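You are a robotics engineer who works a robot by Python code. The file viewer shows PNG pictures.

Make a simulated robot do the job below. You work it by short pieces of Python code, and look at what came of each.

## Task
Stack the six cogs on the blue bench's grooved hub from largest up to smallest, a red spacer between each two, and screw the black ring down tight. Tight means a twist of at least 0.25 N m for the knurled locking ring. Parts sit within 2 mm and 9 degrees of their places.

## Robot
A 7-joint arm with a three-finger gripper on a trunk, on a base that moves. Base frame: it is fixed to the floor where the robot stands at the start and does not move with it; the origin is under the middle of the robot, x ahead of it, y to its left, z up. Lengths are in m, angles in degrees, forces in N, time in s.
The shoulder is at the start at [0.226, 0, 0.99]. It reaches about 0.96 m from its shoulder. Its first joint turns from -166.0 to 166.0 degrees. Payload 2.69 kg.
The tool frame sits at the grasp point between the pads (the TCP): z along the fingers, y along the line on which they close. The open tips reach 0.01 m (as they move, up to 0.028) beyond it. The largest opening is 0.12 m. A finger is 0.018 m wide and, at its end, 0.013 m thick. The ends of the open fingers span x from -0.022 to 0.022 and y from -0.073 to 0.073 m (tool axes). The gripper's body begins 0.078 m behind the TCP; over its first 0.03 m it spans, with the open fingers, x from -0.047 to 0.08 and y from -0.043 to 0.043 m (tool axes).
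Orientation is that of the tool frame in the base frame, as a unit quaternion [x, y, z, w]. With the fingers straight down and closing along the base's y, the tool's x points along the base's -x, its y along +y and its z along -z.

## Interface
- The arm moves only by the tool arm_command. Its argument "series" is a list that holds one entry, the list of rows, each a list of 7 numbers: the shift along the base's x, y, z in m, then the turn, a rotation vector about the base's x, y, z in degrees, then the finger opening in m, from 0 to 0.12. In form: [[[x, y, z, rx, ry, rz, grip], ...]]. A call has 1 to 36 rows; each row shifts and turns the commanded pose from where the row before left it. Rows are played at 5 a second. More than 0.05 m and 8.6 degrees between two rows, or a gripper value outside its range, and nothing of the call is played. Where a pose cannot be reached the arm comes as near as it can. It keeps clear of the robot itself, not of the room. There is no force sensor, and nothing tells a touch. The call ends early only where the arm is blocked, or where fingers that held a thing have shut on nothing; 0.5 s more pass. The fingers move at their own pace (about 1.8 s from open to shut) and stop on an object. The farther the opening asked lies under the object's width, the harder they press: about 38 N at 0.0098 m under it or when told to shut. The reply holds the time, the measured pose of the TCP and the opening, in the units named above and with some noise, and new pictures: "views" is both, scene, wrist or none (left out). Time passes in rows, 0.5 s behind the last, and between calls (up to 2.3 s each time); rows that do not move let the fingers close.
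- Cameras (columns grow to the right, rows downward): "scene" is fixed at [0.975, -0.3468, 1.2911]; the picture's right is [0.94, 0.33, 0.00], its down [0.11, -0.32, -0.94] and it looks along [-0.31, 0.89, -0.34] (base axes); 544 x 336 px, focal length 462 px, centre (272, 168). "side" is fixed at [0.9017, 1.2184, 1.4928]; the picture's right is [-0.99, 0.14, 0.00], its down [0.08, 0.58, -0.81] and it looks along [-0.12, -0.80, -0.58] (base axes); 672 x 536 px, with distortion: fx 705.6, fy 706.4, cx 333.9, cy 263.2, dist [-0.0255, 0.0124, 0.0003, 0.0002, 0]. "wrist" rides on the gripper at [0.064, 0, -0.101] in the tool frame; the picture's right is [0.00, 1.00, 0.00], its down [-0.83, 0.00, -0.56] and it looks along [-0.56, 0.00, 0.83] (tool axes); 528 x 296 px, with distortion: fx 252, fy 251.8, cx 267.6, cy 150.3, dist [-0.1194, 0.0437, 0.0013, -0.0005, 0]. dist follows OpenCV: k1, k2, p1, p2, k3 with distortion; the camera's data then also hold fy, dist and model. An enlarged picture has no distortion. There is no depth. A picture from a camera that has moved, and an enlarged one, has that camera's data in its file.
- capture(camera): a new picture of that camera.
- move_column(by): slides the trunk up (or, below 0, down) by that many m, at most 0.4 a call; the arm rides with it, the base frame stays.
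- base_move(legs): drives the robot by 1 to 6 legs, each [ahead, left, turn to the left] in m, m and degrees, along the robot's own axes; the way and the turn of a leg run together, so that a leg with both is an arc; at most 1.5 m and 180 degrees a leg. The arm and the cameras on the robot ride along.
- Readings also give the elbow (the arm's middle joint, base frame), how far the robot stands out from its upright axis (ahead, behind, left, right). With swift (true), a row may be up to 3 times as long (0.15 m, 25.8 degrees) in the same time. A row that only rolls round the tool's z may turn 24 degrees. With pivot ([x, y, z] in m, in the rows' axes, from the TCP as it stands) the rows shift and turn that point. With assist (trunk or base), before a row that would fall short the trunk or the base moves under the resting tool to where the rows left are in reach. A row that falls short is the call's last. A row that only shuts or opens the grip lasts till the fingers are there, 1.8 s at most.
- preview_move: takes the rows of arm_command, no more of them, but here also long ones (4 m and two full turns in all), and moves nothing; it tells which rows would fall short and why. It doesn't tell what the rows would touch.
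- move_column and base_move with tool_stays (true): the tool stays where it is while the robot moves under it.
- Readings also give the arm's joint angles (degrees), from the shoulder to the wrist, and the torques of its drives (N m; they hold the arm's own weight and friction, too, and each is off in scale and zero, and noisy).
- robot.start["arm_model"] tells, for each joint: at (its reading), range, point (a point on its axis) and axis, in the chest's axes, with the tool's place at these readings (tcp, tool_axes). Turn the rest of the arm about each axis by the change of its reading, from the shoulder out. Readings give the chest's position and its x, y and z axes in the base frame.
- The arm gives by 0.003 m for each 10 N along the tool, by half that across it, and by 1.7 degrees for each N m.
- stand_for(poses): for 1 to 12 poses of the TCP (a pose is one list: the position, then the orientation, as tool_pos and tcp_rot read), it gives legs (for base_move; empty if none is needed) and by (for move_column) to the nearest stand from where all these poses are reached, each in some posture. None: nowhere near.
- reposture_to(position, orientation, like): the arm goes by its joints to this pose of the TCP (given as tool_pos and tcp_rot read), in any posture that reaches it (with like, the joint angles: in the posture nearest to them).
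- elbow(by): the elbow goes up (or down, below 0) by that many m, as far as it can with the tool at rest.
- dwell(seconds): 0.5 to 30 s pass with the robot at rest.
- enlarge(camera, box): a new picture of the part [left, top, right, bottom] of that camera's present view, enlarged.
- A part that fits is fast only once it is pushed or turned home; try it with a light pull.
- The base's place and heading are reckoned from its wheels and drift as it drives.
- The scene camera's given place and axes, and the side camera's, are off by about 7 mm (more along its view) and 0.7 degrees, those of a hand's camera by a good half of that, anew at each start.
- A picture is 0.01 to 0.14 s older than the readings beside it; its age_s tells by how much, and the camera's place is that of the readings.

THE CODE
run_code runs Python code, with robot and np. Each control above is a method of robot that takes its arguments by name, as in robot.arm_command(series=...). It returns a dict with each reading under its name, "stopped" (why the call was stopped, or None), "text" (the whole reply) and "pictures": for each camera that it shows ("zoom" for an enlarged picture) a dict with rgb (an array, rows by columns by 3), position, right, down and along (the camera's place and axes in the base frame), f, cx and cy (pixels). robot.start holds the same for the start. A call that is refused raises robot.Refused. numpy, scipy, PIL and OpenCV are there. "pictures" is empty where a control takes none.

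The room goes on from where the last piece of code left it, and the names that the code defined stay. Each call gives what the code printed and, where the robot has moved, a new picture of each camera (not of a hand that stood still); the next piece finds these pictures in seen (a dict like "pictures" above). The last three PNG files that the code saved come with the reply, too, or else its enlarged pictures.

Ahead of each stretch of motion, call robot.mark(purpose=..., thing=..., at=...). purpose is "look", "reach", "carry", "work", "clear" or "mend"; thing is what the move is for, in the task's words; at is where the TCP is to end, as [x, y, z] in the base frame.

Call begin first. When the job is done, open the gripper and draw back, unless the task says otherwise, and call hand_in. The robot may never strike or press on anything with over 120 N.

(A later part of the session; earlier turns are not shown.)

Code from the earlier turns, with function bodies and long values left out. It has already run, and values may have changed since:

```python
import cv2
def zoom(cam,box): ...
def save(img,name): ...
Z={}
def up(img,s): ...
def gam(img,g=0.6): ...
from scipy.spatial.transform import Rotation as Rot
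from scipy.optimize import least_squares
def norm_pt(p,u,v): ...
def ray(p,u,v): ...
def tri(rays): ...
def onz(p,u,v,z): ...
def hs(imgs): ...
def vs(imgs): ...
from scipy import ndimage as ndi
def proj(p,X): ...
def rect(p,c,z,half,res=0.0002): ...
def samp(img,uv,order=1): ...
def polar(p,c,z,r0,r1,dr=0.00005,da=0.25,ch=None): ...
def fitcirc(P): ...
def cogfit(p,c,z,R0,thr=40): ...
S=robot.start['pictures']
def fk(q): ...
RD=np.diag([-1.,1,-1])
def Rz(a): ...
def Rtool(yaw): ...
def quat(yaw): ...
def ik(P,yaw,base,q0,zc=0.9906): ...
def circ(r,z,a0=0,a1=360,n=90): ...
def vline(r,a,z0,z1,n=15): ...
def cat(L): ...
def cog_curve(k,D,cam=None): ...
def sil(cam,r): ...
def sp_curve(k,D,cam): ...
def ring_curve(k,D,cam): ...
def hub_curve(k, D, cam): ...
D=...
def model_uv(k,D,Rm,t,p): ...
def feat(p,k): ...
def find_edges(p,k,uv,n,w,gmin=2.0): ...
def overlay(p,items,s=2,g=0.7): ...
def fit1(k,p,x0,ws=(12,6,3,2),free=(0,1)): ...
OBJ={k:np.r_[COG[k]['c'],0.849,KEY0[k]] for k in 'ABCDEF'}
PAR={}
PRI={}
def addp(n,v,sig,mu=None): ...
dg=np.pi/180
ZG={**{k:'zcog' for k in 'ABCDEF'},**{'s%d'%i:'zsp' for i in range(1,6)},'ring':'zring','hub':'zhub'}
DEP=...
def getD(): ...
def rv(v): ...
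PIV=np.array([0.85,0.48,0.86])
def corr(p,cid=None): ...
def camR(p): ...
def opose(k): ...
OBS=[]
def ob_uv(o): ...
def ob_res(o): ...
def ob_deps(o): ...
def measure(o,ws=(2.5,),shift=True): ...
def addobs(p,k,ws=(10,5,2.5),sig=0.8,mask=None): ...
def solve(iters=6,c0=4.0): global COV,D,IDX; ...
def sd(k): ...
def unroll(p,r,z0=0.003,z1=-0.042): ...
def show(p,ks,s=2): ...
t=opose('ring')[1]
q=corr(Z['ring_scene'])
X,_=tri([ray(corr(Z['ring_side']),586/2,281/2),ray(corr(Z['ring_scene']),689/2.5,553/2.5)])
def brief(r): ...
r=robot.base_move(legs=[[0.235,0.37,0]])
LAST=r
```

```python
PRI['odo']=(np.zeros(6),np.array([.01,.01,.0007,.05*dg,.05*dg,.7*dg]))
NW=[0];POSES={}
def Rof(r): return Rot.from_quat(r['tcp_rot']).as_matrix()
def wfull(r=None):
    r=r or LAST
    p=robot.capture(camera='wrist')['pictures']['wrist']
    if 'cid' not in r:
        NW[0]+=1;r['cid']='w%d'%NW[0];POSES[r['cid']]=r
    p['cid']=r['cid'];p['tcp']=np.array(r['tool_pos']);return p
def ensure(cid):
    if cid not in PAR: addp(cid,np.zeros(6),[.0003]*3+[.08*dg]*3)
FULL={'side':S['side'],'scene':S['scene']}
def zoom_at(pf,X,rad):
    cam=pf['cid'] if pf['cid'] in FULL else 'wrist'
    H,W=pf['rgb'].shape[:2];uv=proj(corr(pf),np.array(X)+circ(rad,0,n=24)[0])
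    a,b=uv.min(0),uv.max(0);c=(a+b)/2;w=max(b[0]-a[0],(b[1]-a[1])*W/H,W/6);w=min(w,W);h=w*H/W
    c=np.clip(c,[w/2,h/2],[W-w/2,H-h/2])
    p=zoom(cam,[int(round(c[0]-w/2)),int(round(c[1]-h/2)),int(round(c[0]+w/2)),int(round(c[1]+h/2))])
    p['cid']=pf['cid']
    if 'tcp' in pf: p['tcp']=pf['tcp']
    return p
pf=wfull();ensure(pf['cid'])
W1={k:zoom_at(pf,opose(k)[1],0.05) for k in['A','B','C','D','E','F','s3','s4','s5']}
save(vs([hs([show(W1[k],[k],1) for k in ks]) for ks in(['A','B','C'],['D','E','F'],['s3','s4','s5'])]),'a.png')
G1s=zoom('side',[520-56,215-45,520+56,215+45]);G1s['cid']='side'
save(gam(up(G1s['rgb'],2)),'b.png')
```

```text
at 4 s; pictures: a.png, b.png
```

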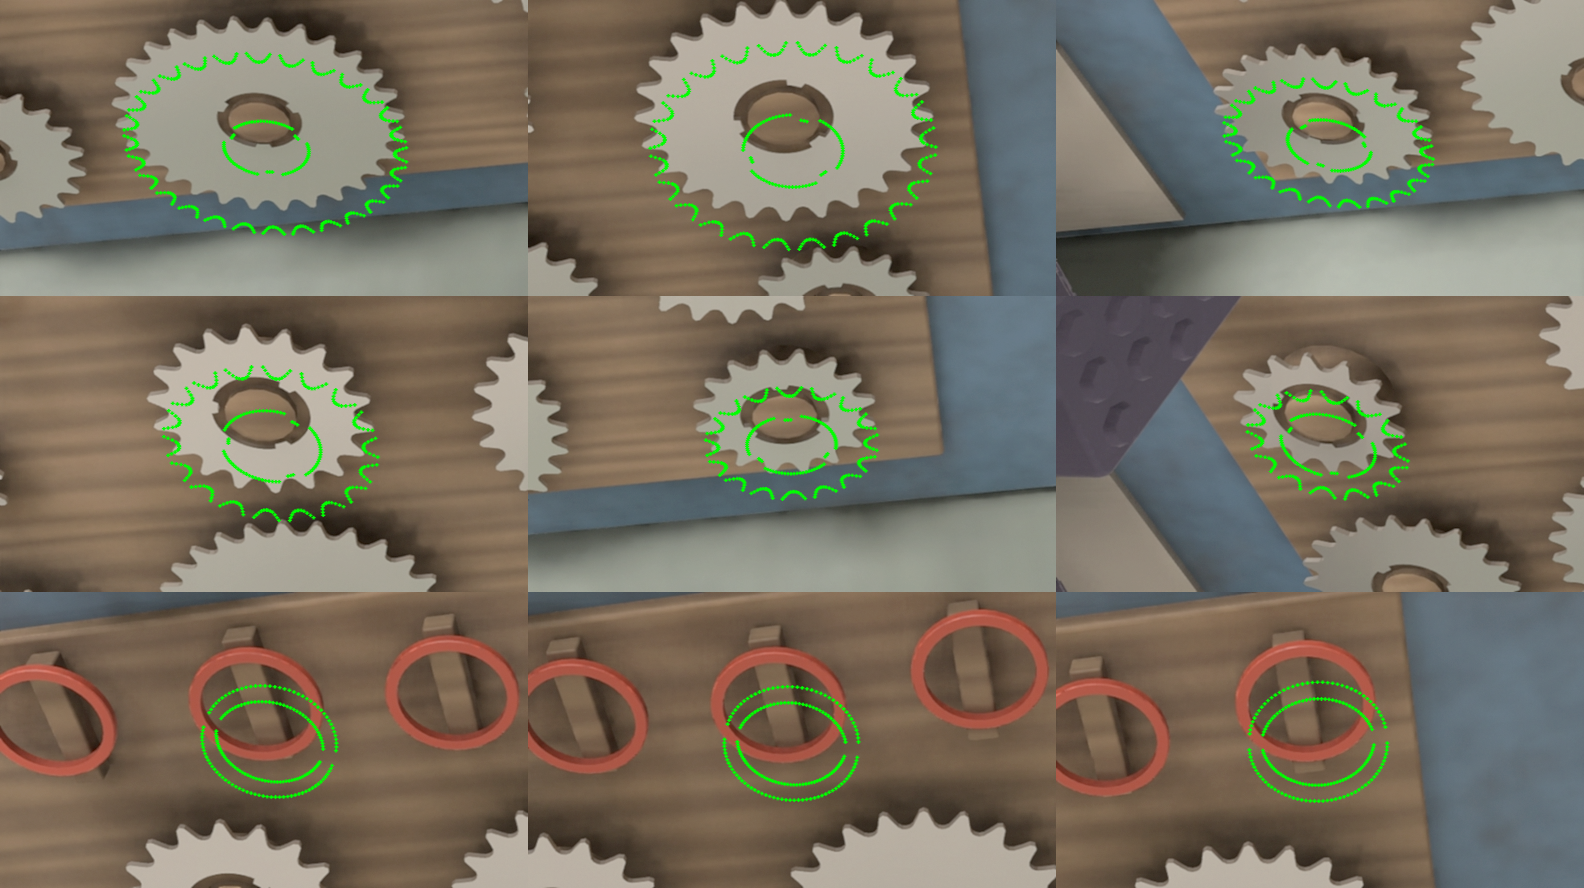

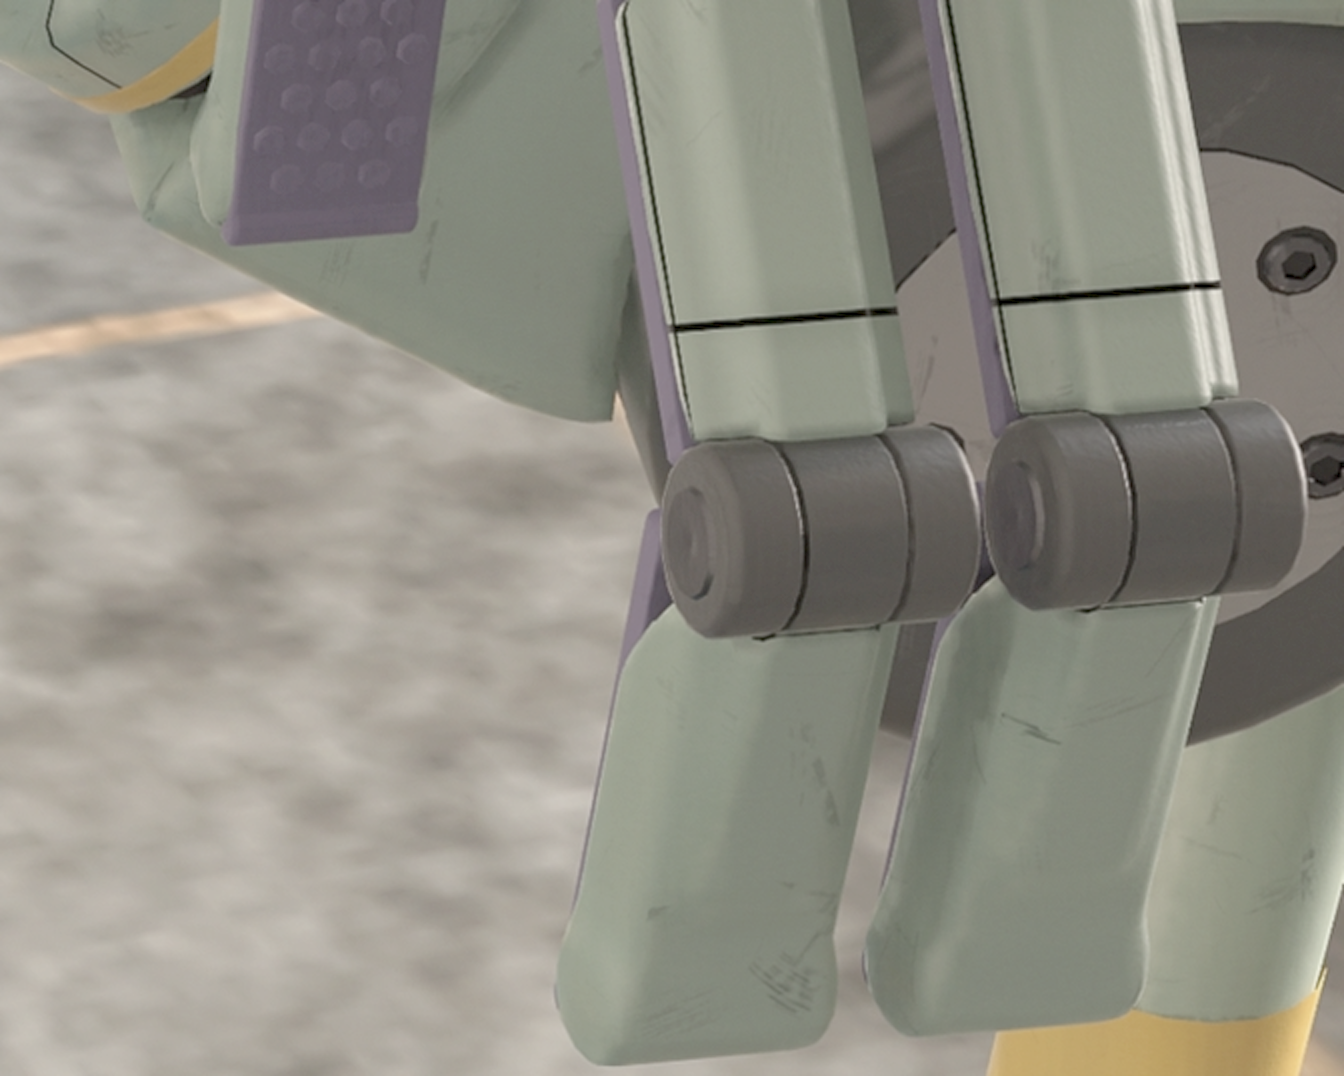

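```python
def coarse(p,k,uv,n,W):
    F=ndi.gaussian_filter(feat(p,k),(1.2,1.2,0));gy,gx=np.gradient(F,axis=(0,1));H,Wd=F.shape[:2]
    s=np.arange(-W,W+1);sc=np.zeros((len(s),len(s)))
    for (u,v),(a,b) in zip(uv,n):
        iu=int(u)+s;iv=int(v)+s;m=np.outer((iv>=0)&(iv<H),(iu>=0)&(iu<Wd));ix=np.ix_(np.clip(iv,0,H-1),np.clip(iu,0,Wd-1))
        sc+=m*np.minimum(np.sqrt(((gx[ix]*a+gy[ix]*b)**2).mean(-1))-0.5*np.sqrt(((gx[ix]*b-gy[ix]*a)**2).mean(-1)),6)
    i,j=np.unravel_index(sc.argmax(),sc.shape);return np.array([s[j],s[i]],float)
def measure(o,ws=(2.5,),shift=True):
    uv,n=ob_uv(o);sh=np.zeros(2);feat(o['p'],o['k'])
    if ws[0]>10: sh=coarse(o['p'],o['k'],uv,n,int(ws[0]));ws=ws[1:]
    for w in ws:
        e,ok=find_edges(o['p'],o['k'],uv+sh,n,w)
        if o.get('mask') is not None: ok&=o['mask'](uv+sh)
        if ok.sum()<8: break
        if shift: sh=least_squares(lambda d:((uv+d-e)*n).sum(1)[ok],sh,loss='cauchy',f_scale=w/5).x
    o.update(e=e,n=n,ok=ok);return sh
for k,p in W1.items(): print(k,addobs(p,k,(50,4,2.5)))
for k in['hub','s2','s4']: print(k,addobs(Z['hub_wrist'],k,(50,4,2.5)))
for k in['ring','s1','D','F']: print(k,addobs(Z['board_wrist'],k,(25,3,2.5)))
def refine(last=None):
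    solve(8,16)
    for o in OBS[-last if last else 0:]:
        if 'fn' not in o: measure(o)
    solve(3,1)
def report(n=12,keys=('he','odo','dscale','ohub','zhub','zcog')):
    print(' | '.join('%s %s %d %.2f'%(o['k'],o['p']['cid'],len(ob_res(o)),np.median(abs(ob_res(o)))) for o in OBS[-n:]))
    for k in keys: print(k,(PAR[k]*1000).round(2),(sd(k)*1000).round(2))
refine();report(16,('he','odo','w0','w1','side','scene','dscale','ohub','zhub','oA','zcog'))
```

```text
A (array([ -6.6524, -27.9748]), 400)
B (array([ -9.3575, -34.1725]), 356)
C (array([ -5.8922, -26.4529]), 303)
D (array([-10.2181, -33.052 ]), 288)
E (array([ -6.8422, -29.8979]), 267)
F (array([ -8.3262, -29.8903]), 236)
s3 (array([-12.831 , -36.7994]), 180)
s4 (array([-12.283 , -37.4384]), 171)
s5 (array([-11.9394, -39.543 ]), 169)
hub (array([ -7.3428, -26.2967]), 283)
s2 (array([ -6.8769, -21.6432]), 154)
s4 (array([ -5.231 , -21.3237]), 180)
ring (array([ -4.1163, -10.5731]), 90)
s1 (array([ -3.8902, -10.5327]), 180)
D (array([-3.1385, -9.6161]), 274)
F (array([-3.7097, -9.5703]), 238)
A w1 397 0.17 | B w1 362 0.16 | C w1 293 0.17 | D w1 290 0.14 | E w1 266 0.15 | F w1 235 0.14 | s3 w1 180 0.34 | s4 w1 180 0.33 | s5 w1 180 0.24 | hub w0 282 0.20 | s2 w0 153 0.38 | s4 w0 180 0.36 | ring w0 90 0.26 | s1 w0 180 0.28 | D w0 291 0.46 | F w0 242 0.32
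he [ 0.77  3.03  0.8  -0.79 -2.23 -1.85] [2.68 2.47 3.73 1.12 1.92 2.57]
odo [-1.61 -3.14 -1.07  0.78 -0.73  6.15] [1.91 2.73 0.49 0.78 0.75 2.17]
w0 [ 0.04  0.01 -0.32  1.18 -0.04  0.1 ] [0.4  0.4  0.37 1.19 1.18 1.66]
w1 [ 0.    0.    0.2  -0.99  0.03 -0.05] [0.3  0.3  0.29 1.11 1.11 1.39]
side [ 3.64  0.38 -6.47 -0.27 -2.65  0.06] [3.8  3.15 7.55 0.81 2.32 1.77]
scene [-4.52  4.8  -1.68  2.91  1.52  2.65] [3.46 3.09 5.86 0.81 2.66 1.18]
dscale [1012.41] [6.76]
ohub [734.92 473.25  -0.06] [  2.71   2.97 199.96]
zhub [921.72] [3.08]
oA [1036.96  508.87 2086.35] [2.98 3.05 3.31]
zcog [844.57] [3.23]
at 4 s; pictures: none, as the robot has not moved
```

```python
CMD=dict(p=np.array(LAST['tool_pos'],float),R=Rof(LAST),g=0.12);LOG=[]
def path_rows(wps,R1=None,g1=None,v=0.04,w=7.5,rad=0.03,nmin=2,gspan=(0,1),rspan=(0,1)):
    P=[CMD['p']]+[np.array(x,float) for x in wps];pts=[P[0]]
    for i in range(1,len(P)-1):
        a,b=P[i-1]-P[i],P[i+1]-P[i];la,lb=np.linalg.norm(a),np.linalg.norm(b)
        ri=rad[i-1] if np.ndim(rad) else rad
        A=P[i]+a/la*min(ri,la*(1 if i==1 else .5));B=P[i]+b/lb*min(ri,lb*(1 if i==len(P)-2 else .5))
        for t in np.linspace(0,1,12): pts.append((1-t)**2*A+2*t*(1-t)*P[i]+t*t*B)
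    pts.append(P[-1]);pts=np.array(pts);s=np.r_[0,np.cumsum(np.linalg.norm(np.diff(pts,axis=0),axis=1)+1e-12)]
    R1=CMD['R'] if R1 is None else R1;rvv=np.degrees(Rot.from_matrix(R1@CMD['R'].T).as_rotvec());g1=CMD['g'] if g1 is None else g1
    for n in range(nmin,37):
        t=np.linspace(0,1,n+1);u=0.25*t+0.75*(3*t**2-2*t**3)
        X=np.stack([np.interp(u*s[-1],s,pts[:,i]) for i in range(3)],1);ur=np.clip((u-rspan[0])/(rspan[1]-rspan[0]),0,1);ug=np.clip((u-gspan[0])/(gspan[1]-gspan[0]),0,1)
        if np.linalg.norm(np.diff(X,axis=0),axis=1).max()<=v and np.diff(ur).max()*np.linalg.norm(rvv)<=w: break
    rows=np.c_[np.diff(X,axis=0),np.diff(ur)[:,None]*rvv,np.where(ug[1:]>0,g1,CMD['g'])]
    return rows
def play(rows,**kw):
    global LAST
    rows=np.atleast_2d(np.array(rows,float))
    r=robot.arm_command(series=[rows.tolist()],views='none',**kw)
    for x in rows: CMD['p']=CMD['p']+x[:3];CMD['R']=rv(np.radians(x[3:6]))@CMD['R']
    CMD['g']=rows[-1,6];r['cmd']=dict(CMD);LAST=r;LOG.append(r);brief(r)
    print('  read-cmd mm',((np.array(r['tool_pos'])-CMD['p'])*1000).round(2),'deg',np.degrees(Rot.from_matrix(Rof(r)@CMD['R'].T).as_rotvec()).round(2))
    if r['stopped']: print(r['text'])
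    return r
tA=opose('A')[1];yawA=PAR['oA'][2]/dg+180/28-5*360/28-90;print(tA,yawA)
rows=path_rows([[tA[0],tA[1],0.90]],Rtool(yawA));print(robot.preview_move(series=[rows.tolist()])['text'])
robot.mark(purpose='reach',thing='largest cog',at=[tA[0],tA[1],0.85])
r=play(path_rows([[0.87,0.555,1.0]],Rtool(-17)))
```

```text
[1.037  0.5089 0.8446] -28.31837145353758
every row is in reach
t 6.1 stopped None pos [0.8715, 0.553, 1.0013] rpy [ -0.02   0.11 -16.8 ] grip 0.12
  q [31.6, 109.7, -68.7, 100.3, -65.8, 105.9, -86.6] tau [-0.26, 18.35, 10.67, -2.97, -0.11, 0.03, 0.15] chest [0.3559, 0.3708, 0.9894] base [0.2313, 0.366, 0.9]
  read-cmd mm [ 1.5 -2.   1.3] deg [0.02 0.11 0.2 ]
at 6 s; pictures: scene, wrist, side
```

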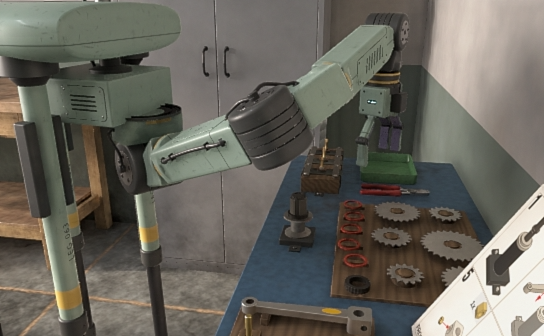

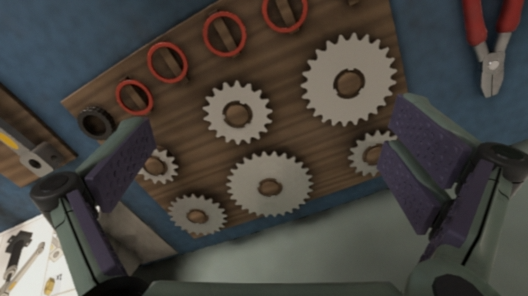

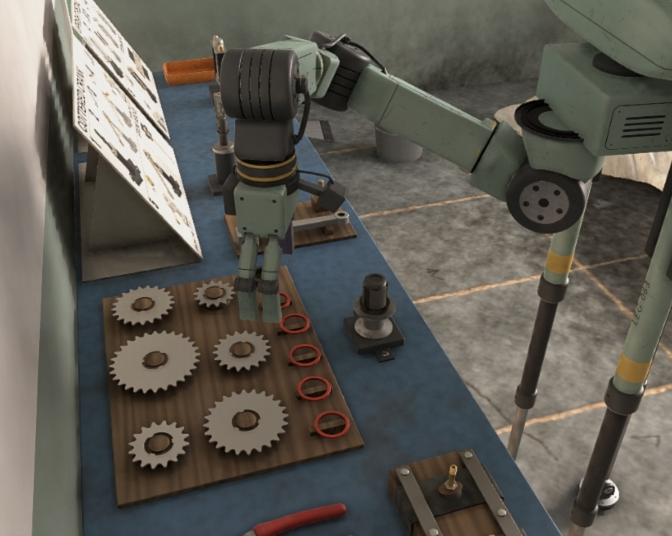

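```python
p0=robot.start['pictures']['wrist'];R0=Rof(robot.start)
print(R0.T@(p0['position']-np.array(robot.start['tool_pos'])),R0.T@camR(p0))
def relcam(p,r): return Rof(r).T@(p['position']-np.array(r['tool_pos'])),Rof(r).T@camR(p)
print(relcam(pf,POSES['w1']))
pf=wfull();ensure(pf['cid']);print(relcam(pf,LAST))
W2={k:zoom_at(pf,opose(k)[1],D.get('R'+k,0.02)+0.008) for k in['A','B','C','D','s1','s2','s3','ring']}
for k,p in W2.items(): print(k,addobs(p,k,(30,4,2.5)))
refine(8);report(8,('he','odo','w1','w2','dscale','ohub','zhub','oA','zcog'))
tp=np.array(LAST['tool_pos'])
G2={c:zoom_at(FULL[c],tp+[0,0,0.0],0.075) for c in FULL}
save(gam(up(G2['side']['rgb'],2)),'a.png');save(gam(up(G2['scene']['rgb'],2.5)),'b.png')
```

```text
[ 0.0642  0.0003 -0.1008] [[ 0.0022 -0.8314 -0.5557]
 [ 1.      0.0023  0.0005]
 [ 0.0009 -0.5557  0.8314]]
(array([ 0.0629, -0.0018, -0.0991]), array([[ 0.0039, -0.831 , -0.5562],
       [ 1.    ,  0.0024,  0.0035],
       [-0.0016, -0.5563,  0.831 ]]))
(array([ 0.0624,  0.    , -0.0997]), array([[ 0.0035, -0.8316, -0.5554],
       [ 1.    ,  0.0009,  0.005 ],
       [-0.0037, -0.5554,  0.8316]]))
A (array([-1.8284,  5.8634]), 404)
B (array([-2.4028,  5.8995]), 363)
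C (array([-0.8425,  6.8663]), 303)
D (array([-1.7941,  7.844 ]), 291)
s1 (array([-0.4555, 12.1533]), 180)
s2 (array([-1.3884, 13.0009]), 180)
s3 (array([-2.4358, 13.3424]), 180)
ring (array([ 1.7431, 10.697 ]), 82)
A w2 406 0.10 | B w2 363 0.27 | C w2 310 0.09 | D w2 291 0.10 | s1 w2 180 0.33 | s2 w2 180 0.38 | s3 w2 180 0.49 | ring w2 85 0.07
he [-3.33  1.21 -1.17 -1.5  -3.75 -1.17] [1.9  2.04 2.86 0.88 1.45 1.92]
odo [-2.57 -4.26 -0.69  0.91 -0.43  5.94] [1.08 1.25 0.48 0.77 0.74 1.86]
w1 [ 0.17 -0.11  0.58 -0.36  0.4   0.17] [0.29 0.29 0.25 0.88 0.88 0.97]
w2 [-0.17  0.12 -0.45 -1.19 -0.35 -0.54] [0.29 0.29 0.25 0.88 0.88 0.97]
dscale [1015.91] [2.3]
ohub [732.98 468.16  -0.37] [  1.65   1.72 199.95]
zhub [922.09] [2.96]
oA [1035.99  503.52 2085.33] [1.91 2.06 2.28]
zcog [844.69] [2.98]
at 6 s; pictures: a.png, b.png
```

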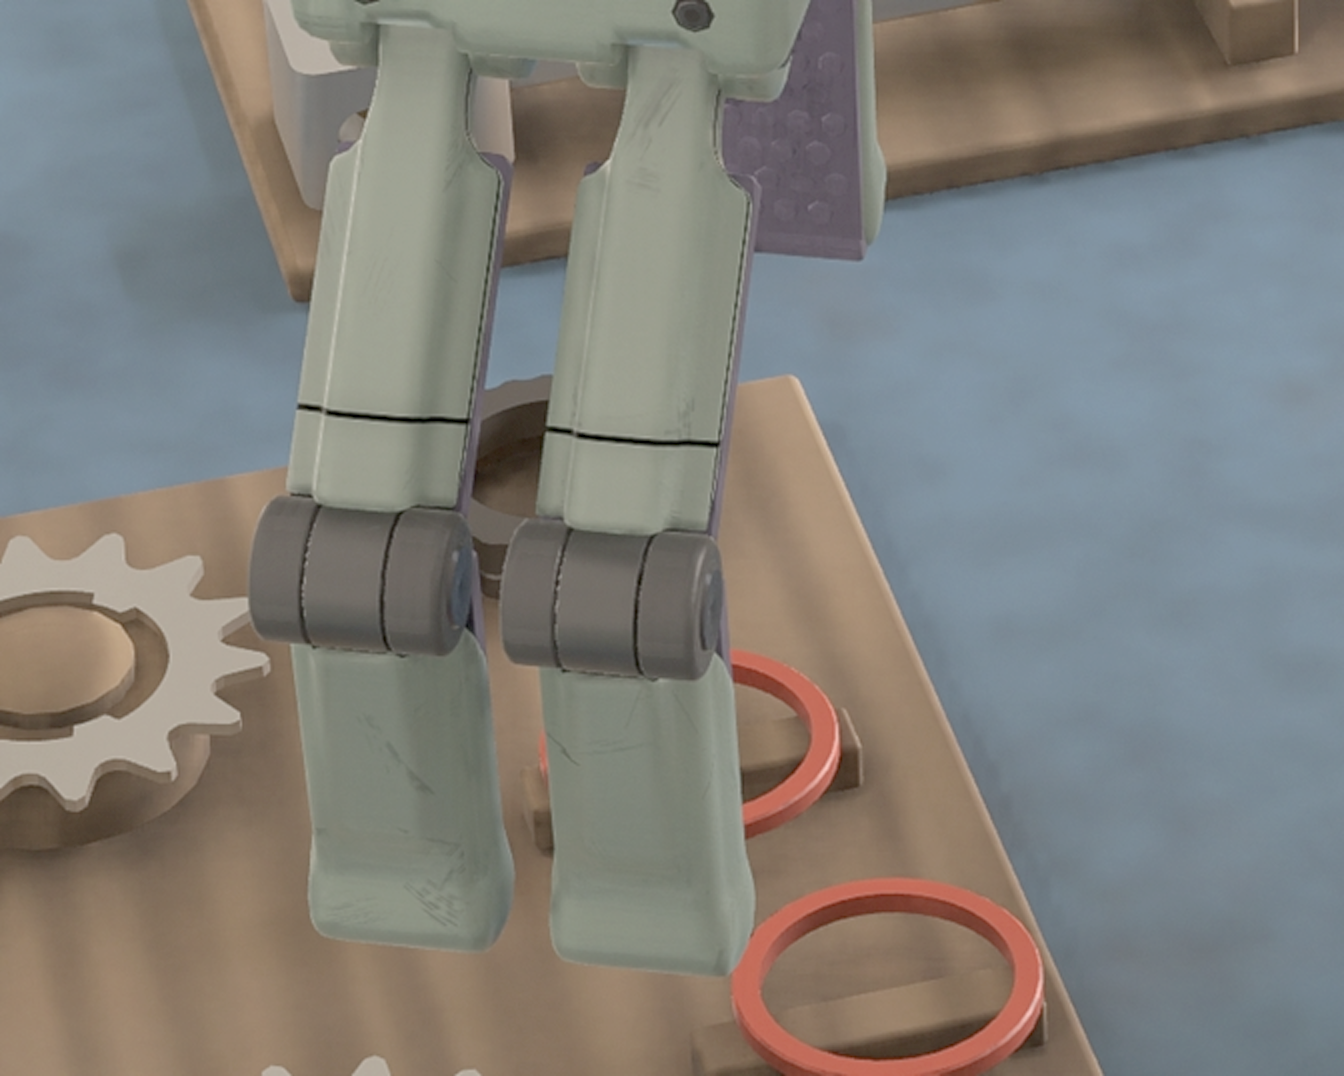

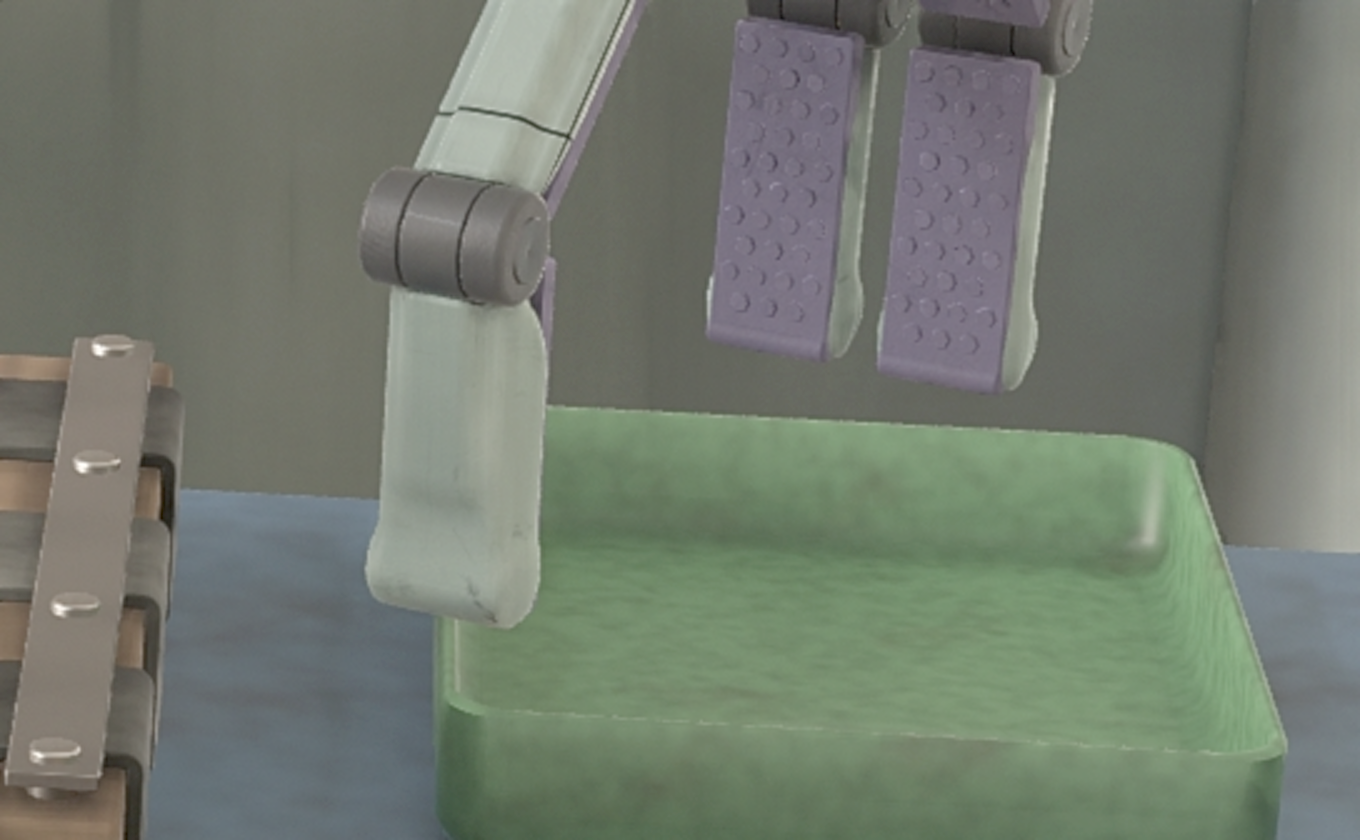

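```python
MC_t=np.array([0.064,0,-0.101]);a_=np.arctan2(0.5557,0.8314)
MC_R=np.array([[0,1,0],[-np.cos(a_),0,-np.sin(a_)],[-np.sin(a_),0,np.cos(a_)]]).T
WP={}
def raw_tool(p):
    R=camR(p)@MC_R.T;return R,np.array(p['position'])-R@MC_t
def tool_pose(cid):
    p=WP[cid];R,t=raw_tool(p);x=PAR.get(cid,np.zeros(6));Rn=rv(x[3:]);c=p['tcp']
    return Rn@R,c+x[:3]+Rn@(t-c)
WP['w1']=W1['A'];WP['w2']=pf
addp('pad',[0.0015,0.009,0.0005,0.013],[.0004,.0007,.0003,.0005]) # lip radius, half width, face recess, finger x
addp('g120',[0.12,0.010],[.0003,1e-6])
def pad_curve(cam,gz,parts):
    rho,hw,de,fx=PAR['pad'];g,zt=gz;L=[];re=0.0007
    for f,e in parts:
        xc,sg=[(0,-1),(fx,1),(-fx,1)][f]
        if e[0]=='l':
            c=np.array([sg*(g/2+rho),zt-rho]);d=c-cam[1:];d/=np.linalg.norm(d);n=np.array([-d[1],d[0]]);n*=np.sign(n[1]);q=c+rho*n
            a,b={'l':(-.75,.75),'l+':(0.1,.75),'l-':(-.75,-.1)}[e]
            x=xc+np.linspace(a,b,14)*hw;L.append((np.c_[x,0*x+q[0],0*x+q[1]],np.tile([1.,0,0],(14,1))))
        else:
            s=1 if e=='+' else -1;c=np.array([xc+s*(hw-re),sg*(g/2+de+re)]);d=c-cam[:2];d/=np.linalg.norm(d);n=np.array([-d[1],d[0]]);n*=np.sign(n[0])*s;q=c+re*n
            z=zt-np.linspace(.008,.028,14);L.append((np.c_[0*z+q[0],0*z+q[1],z],np.tile([0,0,1.],(14,1))))
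    return cat(L)
def pad_uv(p,cid,gz,parts):
    q=corr(p);R,t=tool_pose(cid);P,T=pad_curve(R.T@(q['position']-t),gz,parts);X=P@R.T+t
    uv=proj(q,X);d=proj(q,X+1e-4*T@R.T)-uv;d/=np.linalg.norm(d,axis=1)[:,None];return uv,np.c_[d[:,1],-d[:,0]]
R_,t_=tool_pose('w2')
FL=zoom('wrist',[100,112,210,174]);FR=zoom('wrist',[330,88,500,184])
for p in(FL,FR): p['cid']='w2';p['tcp']=pf['tcp']
PV=[(FL,'w2',[(0,'l'),(0,'-')]),(FR,'w2',[(1,'l'),(1,'-'),(2,'l'),(2,'-')]),(G2['scene'],'w2',[(1,'l'),(1,'+'),(2,'l'),(2,'+')]),(G2['side'],'w2',[(0,'l+')]),(G1s,'w1',[(0,'l'),(0,'+')])]
def showpads(PV,gz):
    out=[]
    for p,c,parts in PV:
        uv=pad_uv(p,c,gz,parts)[0];im=overlay(p,[(uv,(0,255,0))],2);m=(uv.mean(0)*2).astype(int)
        out.append(im[max(0,m[1]-280):m[1]+280,max(0,m[0]-250):m[0]+250])
    return out
o_=showpads(PV,PAR['g120']);save(vs([hs(o_[:3]),hs(o_[3:])]),'a.png')
```

```text
at 6 s; pictures: a.png
```

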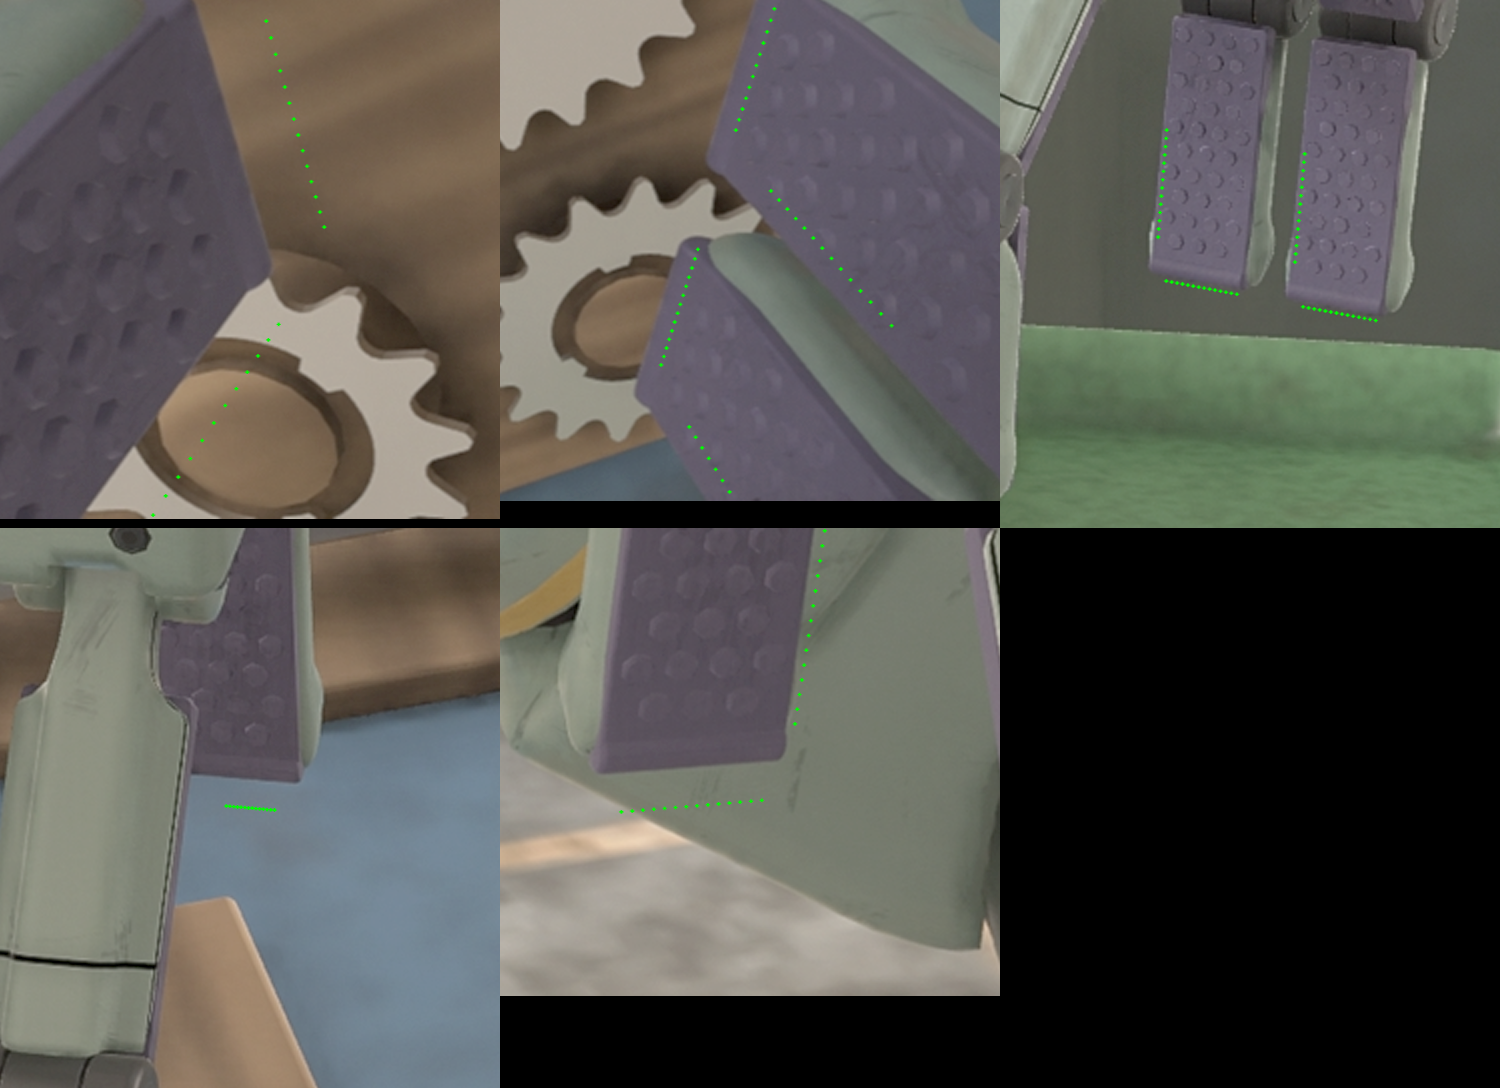

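```python
def purple(p):
    if '_pp' not in p:
        im=ndi.gaussian_filter(p['rgb'].astype(float),(0.8,0.8,0))
        f=(0.6*im[...,0]+0.4*im[...,2]-im[...,1])/(im.mean(-1)+5)
        m=(f>0.06)&(im[...,2]>im[...,1]*1.04)&(im[...,0]>im[...,1]*0.98)&(im[...,0]<im[...,2]*1.15)
        p['_pp']=ndi.binary_opening(ndi.binary_closing(m,iterations=2),iterations=1).astype(float)
    return p['_pp']
def pad_edges(p,uv,n,w=40):
    s=np.arange(-w,w,0.5);Q=uv[:,None]+n[:,None]*s[None,:,None];V=samp(purple(p),Q);off=np.zeros(len(uv))
    for j in range(0,len(uv),14):
        d=abs(ndi.gaussian_filter1d(V[j:j+14].mean(0),3,order=1,mode='nearest'))*np.exp(-0.5*(s/w)**2);off[j:j+14]=s[d.argmax()]
    return find_edges(p,'pad',uv+n*off[:,None],n,2.5,gmin=1.0)
def addpad(p,cid,gk,parts,w=40,sig=0.7):
    uv,n=pad_uv(p,cid,PAR[gk],parts);e,ok=pad_edges(p,uv,n,w)
    deps=['pad',gk]+(['he'] if p['cid']==cid else [cid,p['cid'],'odo'])
    OBS.append(dict(p=p,k='pad',sig=sig,cs=2,deps=deps,fn=lambda:((pad_uv(p,cid,PAR[gk],parts)[0]-e)*n).sum(1)[ok]))
    return ((e-uv)*n).sum(1).reshape(-1,14).mean(1),ok.sum()
for p,c,parts in PV: print(addpad(p,c,'g120',parts,w=45 if p is FL else 22 if p['cid']!='scene' else 8))
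solve(8,32);report(5,('he','pad','g120','odo','w1','w2','dscale','ohub','zhub','oA','zcog'))
o_=showpads(PV,PAR['g120']);save(vs([hs(o_[:3]),hs(o_[3:])]),'a.png')
```

```text
(array([31.1097, 25.5052]), np.int64(21))
(array([10.6041, 12.0567,  9.7541, 12.5304]), np.int64(48))
(array([-4.1256, -2.5793, -3.3469, -2.6052]), np.int64(56))
(array([14.2492]), np.int64(14))
(array([19.4   , -4.7376]), np.int64(27))
pad w2 21 0.23 | pad w2 48 0.24 | pad scene 56 0.29 | pad side 14 0.12 | pad side 27 0.10
he [-0.75  0.14  0.75 -1.43 -1.84 -2.53] [0.1  0.14 0.2  0.81 0.63 0.38]
pad [ 1.12  8.59  0.46 13.01] [0.32 0.18 0.22 0.05]
g120 [119.69  10.  ] [0.21 0.  ]
odo [-2.7  -6.03 -0.77  0.71 -0.42  6.09] [0.79 0.98 0.47 0.76 0.74 1.75]
w1 [ 0.11 -0.33  0.85 -1.07  0.61 -0.39] [0.27 0.25 0.22 0.59 0.81 0.86]
w2 [-0.11  0.34 -0.71 -2.13  0.19 -1.24] [0.27 0.25 0.22 0.6  0.79 0.86]
dscale [1018.89] [1.38]
ohub [733.85 470.43  -0.83] [  0.26   0.28 199.95]
zhub [919.03] [0.28]
oA [1037.68  506.42 2086.92] [0.46 0.36 0.95]
zcog [841.43] [0.35]
at 6 s; pictures: a.png
```

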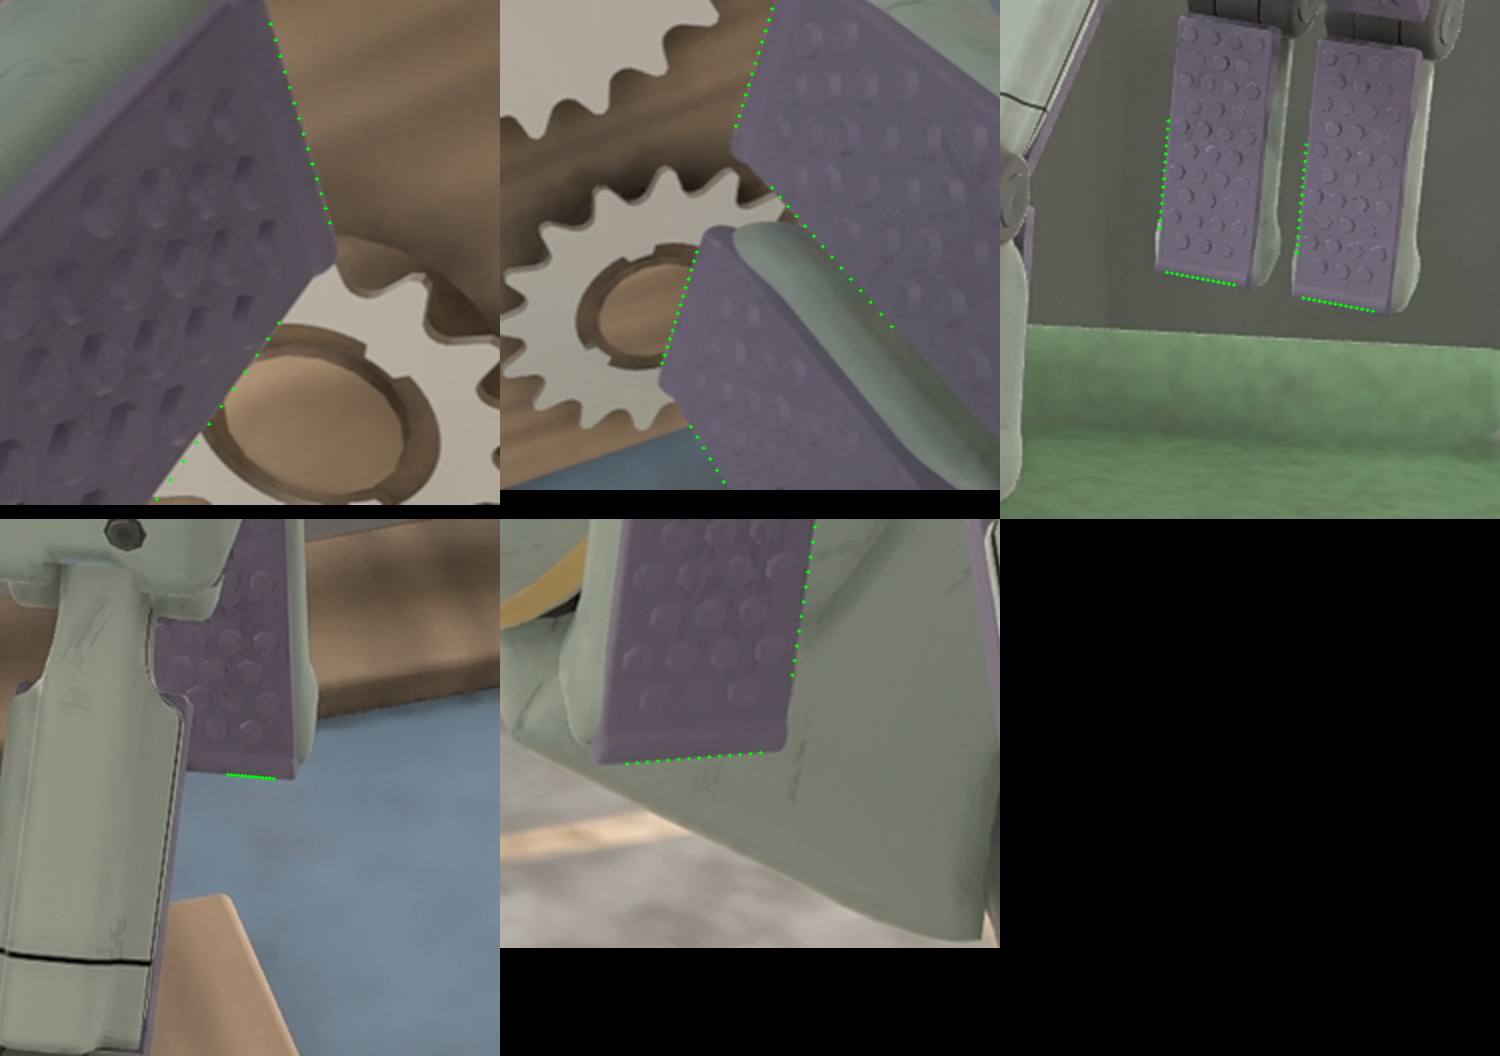

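```python
def ensure(cid):
    if cid not in PAR: addp(cid,np.zeros(6),[.0008]*3+[.13*dg]*3)
for c in('w0','w1','w2'): PRI[c]=(np.zeros(6),np.array([.0008]*3+[.13*dg]*3))
PRI['dscale']=(np.array([1.0156]),np.array([.002]))
addp('pad',np.r_[PAR['pad'],0,0],[.0004,.0007,.0003,.0005,.02,.02],mu=[0.0015,0.009,0.0005,0.013,0,0])
def pad_curve(cam,gz,parts):
    rho,hw,de,fx,lean,tap=PAR['pad'];g,zt=gz[:2];y0=gz[2] if len(gz)>2 else 0;L=[];re=0.0007
    cam=cam-[0,y0,0]
    for f,e in parts:
        xc,sg=[(0,-1),(fx,1),(-fx,1)][f]
        if e[0]=='l':
            c=np.array([sg*(g/2+rho),zt-rho]);d=c-cam[1:];d/=np.linalg.norm(d);n=np.array([-d[1],d[0]]);n*=np.sign(n[1]);q=c+rho*n
            a,b={'l':(-.75,.75),'l+':(0.1,.75),'l-':(-.75,-.1)}[e]
            x=xc+np.linspace(a,b,14)*hw;L.append((np.c_[x,0*x+q[0]+y0,0*x+q[1]],np.tile([1.,0,0],(14,1))))
        else:
            s=1 if e=='+' else -1;c=np.array([xc+s*(hw-re),sg*(g/2+de+re)]);d=c-cam[:2];d/=np.linalg.norm(d);n=np.array([-d[1],d[0]]);n*=np.sign(n[0])*s;q=c+re*n
            h=np.linspace(.008,.028,14);L.append((np.c_[q[0]+s*tap*h,q[1]+y0+sg*lean*h,zt-h],np.tile([0,0,1.],(14,1))))
    return cat(L)
solve(5,4);report(5,('he','pad','g120','w1','w2','dscale','ohub','zhub','oA','zcog'))
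tA=opose('A')[1];yawA=PAR['oA'][2]/dg+180/28-5*360/28-90
r=play(path_rows([tA+[0,0,0.06],tA+[0,0,0.018]],Rtool(yawA),rspan=(0,0.8)))
def yawof(R): return Rot.from_matrix(R@RD.T).as_euler('xyz',degrees=True)
def newpose():
    pf=wfull();ensure(pf['cid']);WP[pf['cid']]=pf;return pf
def posereport(cid):
    R,t=tool_pose(cid);Rr,tr=raw_tool(WP[cid])
    print(cid,'true',t,yawof(R).round(2),'| true-cmd',((t-CMD['p'])*1000).round(2),np.degrees(Rot.from_matrix(R@CMD['R'].T).as_rotvec()).round(2),'| raw-cmd',((tr-CMD['p'])*1000).round(2),np.degrees(Rot.from_matrix(Rr@CMD['R'].T).as_rotvec()).round(2))
pf=newpose();R_,t_=tool_pose(pf['cid'])
W3=[zoom_at(pf,tA,0.062),zoom_at(pf,tA+R_@[0,-0.055,0],0.016),zoom_at(pf,tA+R_@[0,0.055,0],0.024)]
save(vs([show(p,['A']) for p in W3]),'a.png');posereport(pf['cid'])
```

```text
pad w2 21 0.25 | pad w2 48 0.18 | pad scene 56 0.26 | pad side 14 0.10 | pad side 27 0.08
he [-0.82  0.02  0.88 -1.68 -1.46 -2.22] [0.11 0.18 0.22 1.13 0.71 0.39]
pad [  0.98   8.97   0.47  12.98  12.49 -10.1 ] [0.32 0.19 0.22 0.05 9.37 7.55]
g120 [119.62  10.  ] [0.22 0.  ]
w1 [ 0.26 -0.39  1.05 -1.56  0.89  0.02] [0.6  0.6  0.51 0.67 1.13 1.5 ]
w2 [-0.23  0.44 -0.39 -2.54  0.53 -0.84] [0.6  0.6  0.52 0.71 1.1  1.5 ]
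dscale [1017.69] [1.52]
ohub [733.84 470.57  -0.6 ] [  0.6    0.6  199.95]
zhub [919.41] [0.55]
oA [1037.32  506.63 2087.28] [0.74 0.73 1.58]
zcog [841.88] [0.6]
t 8.1 stopped None pos [1.038, 0.5049, 0.8584] rpy [  0.22   0.06 -28.49] grip 0.12
  q [27.1, 98.6, -84.7, 77.7, -82.6, 96.8, -99.5] tau [0.83, 24.44, 11.3, -0.73, -0.14, -0.07, 0.1] chest [0.3558, 0.3708, 0.9894] base [0.2313, 0.366, 0.9]
  read-cmd mm [ 0.68 -1.73 -1.48] deg [ 0.22 -0.06 -0.22]
w3 true [1.0379 0.505  0.8597] [  0.19  -0.02 -28.27] | true-cmd [ 0.55 -1.67 -0.16] [ 0.16 -0.11 -0.01] | raw-cmd [ 0.55 -1.67 -0.16] [ 0.16 -0.11 -0.01]
at 8 s; pictures: scene, wrist, side, a.png
```

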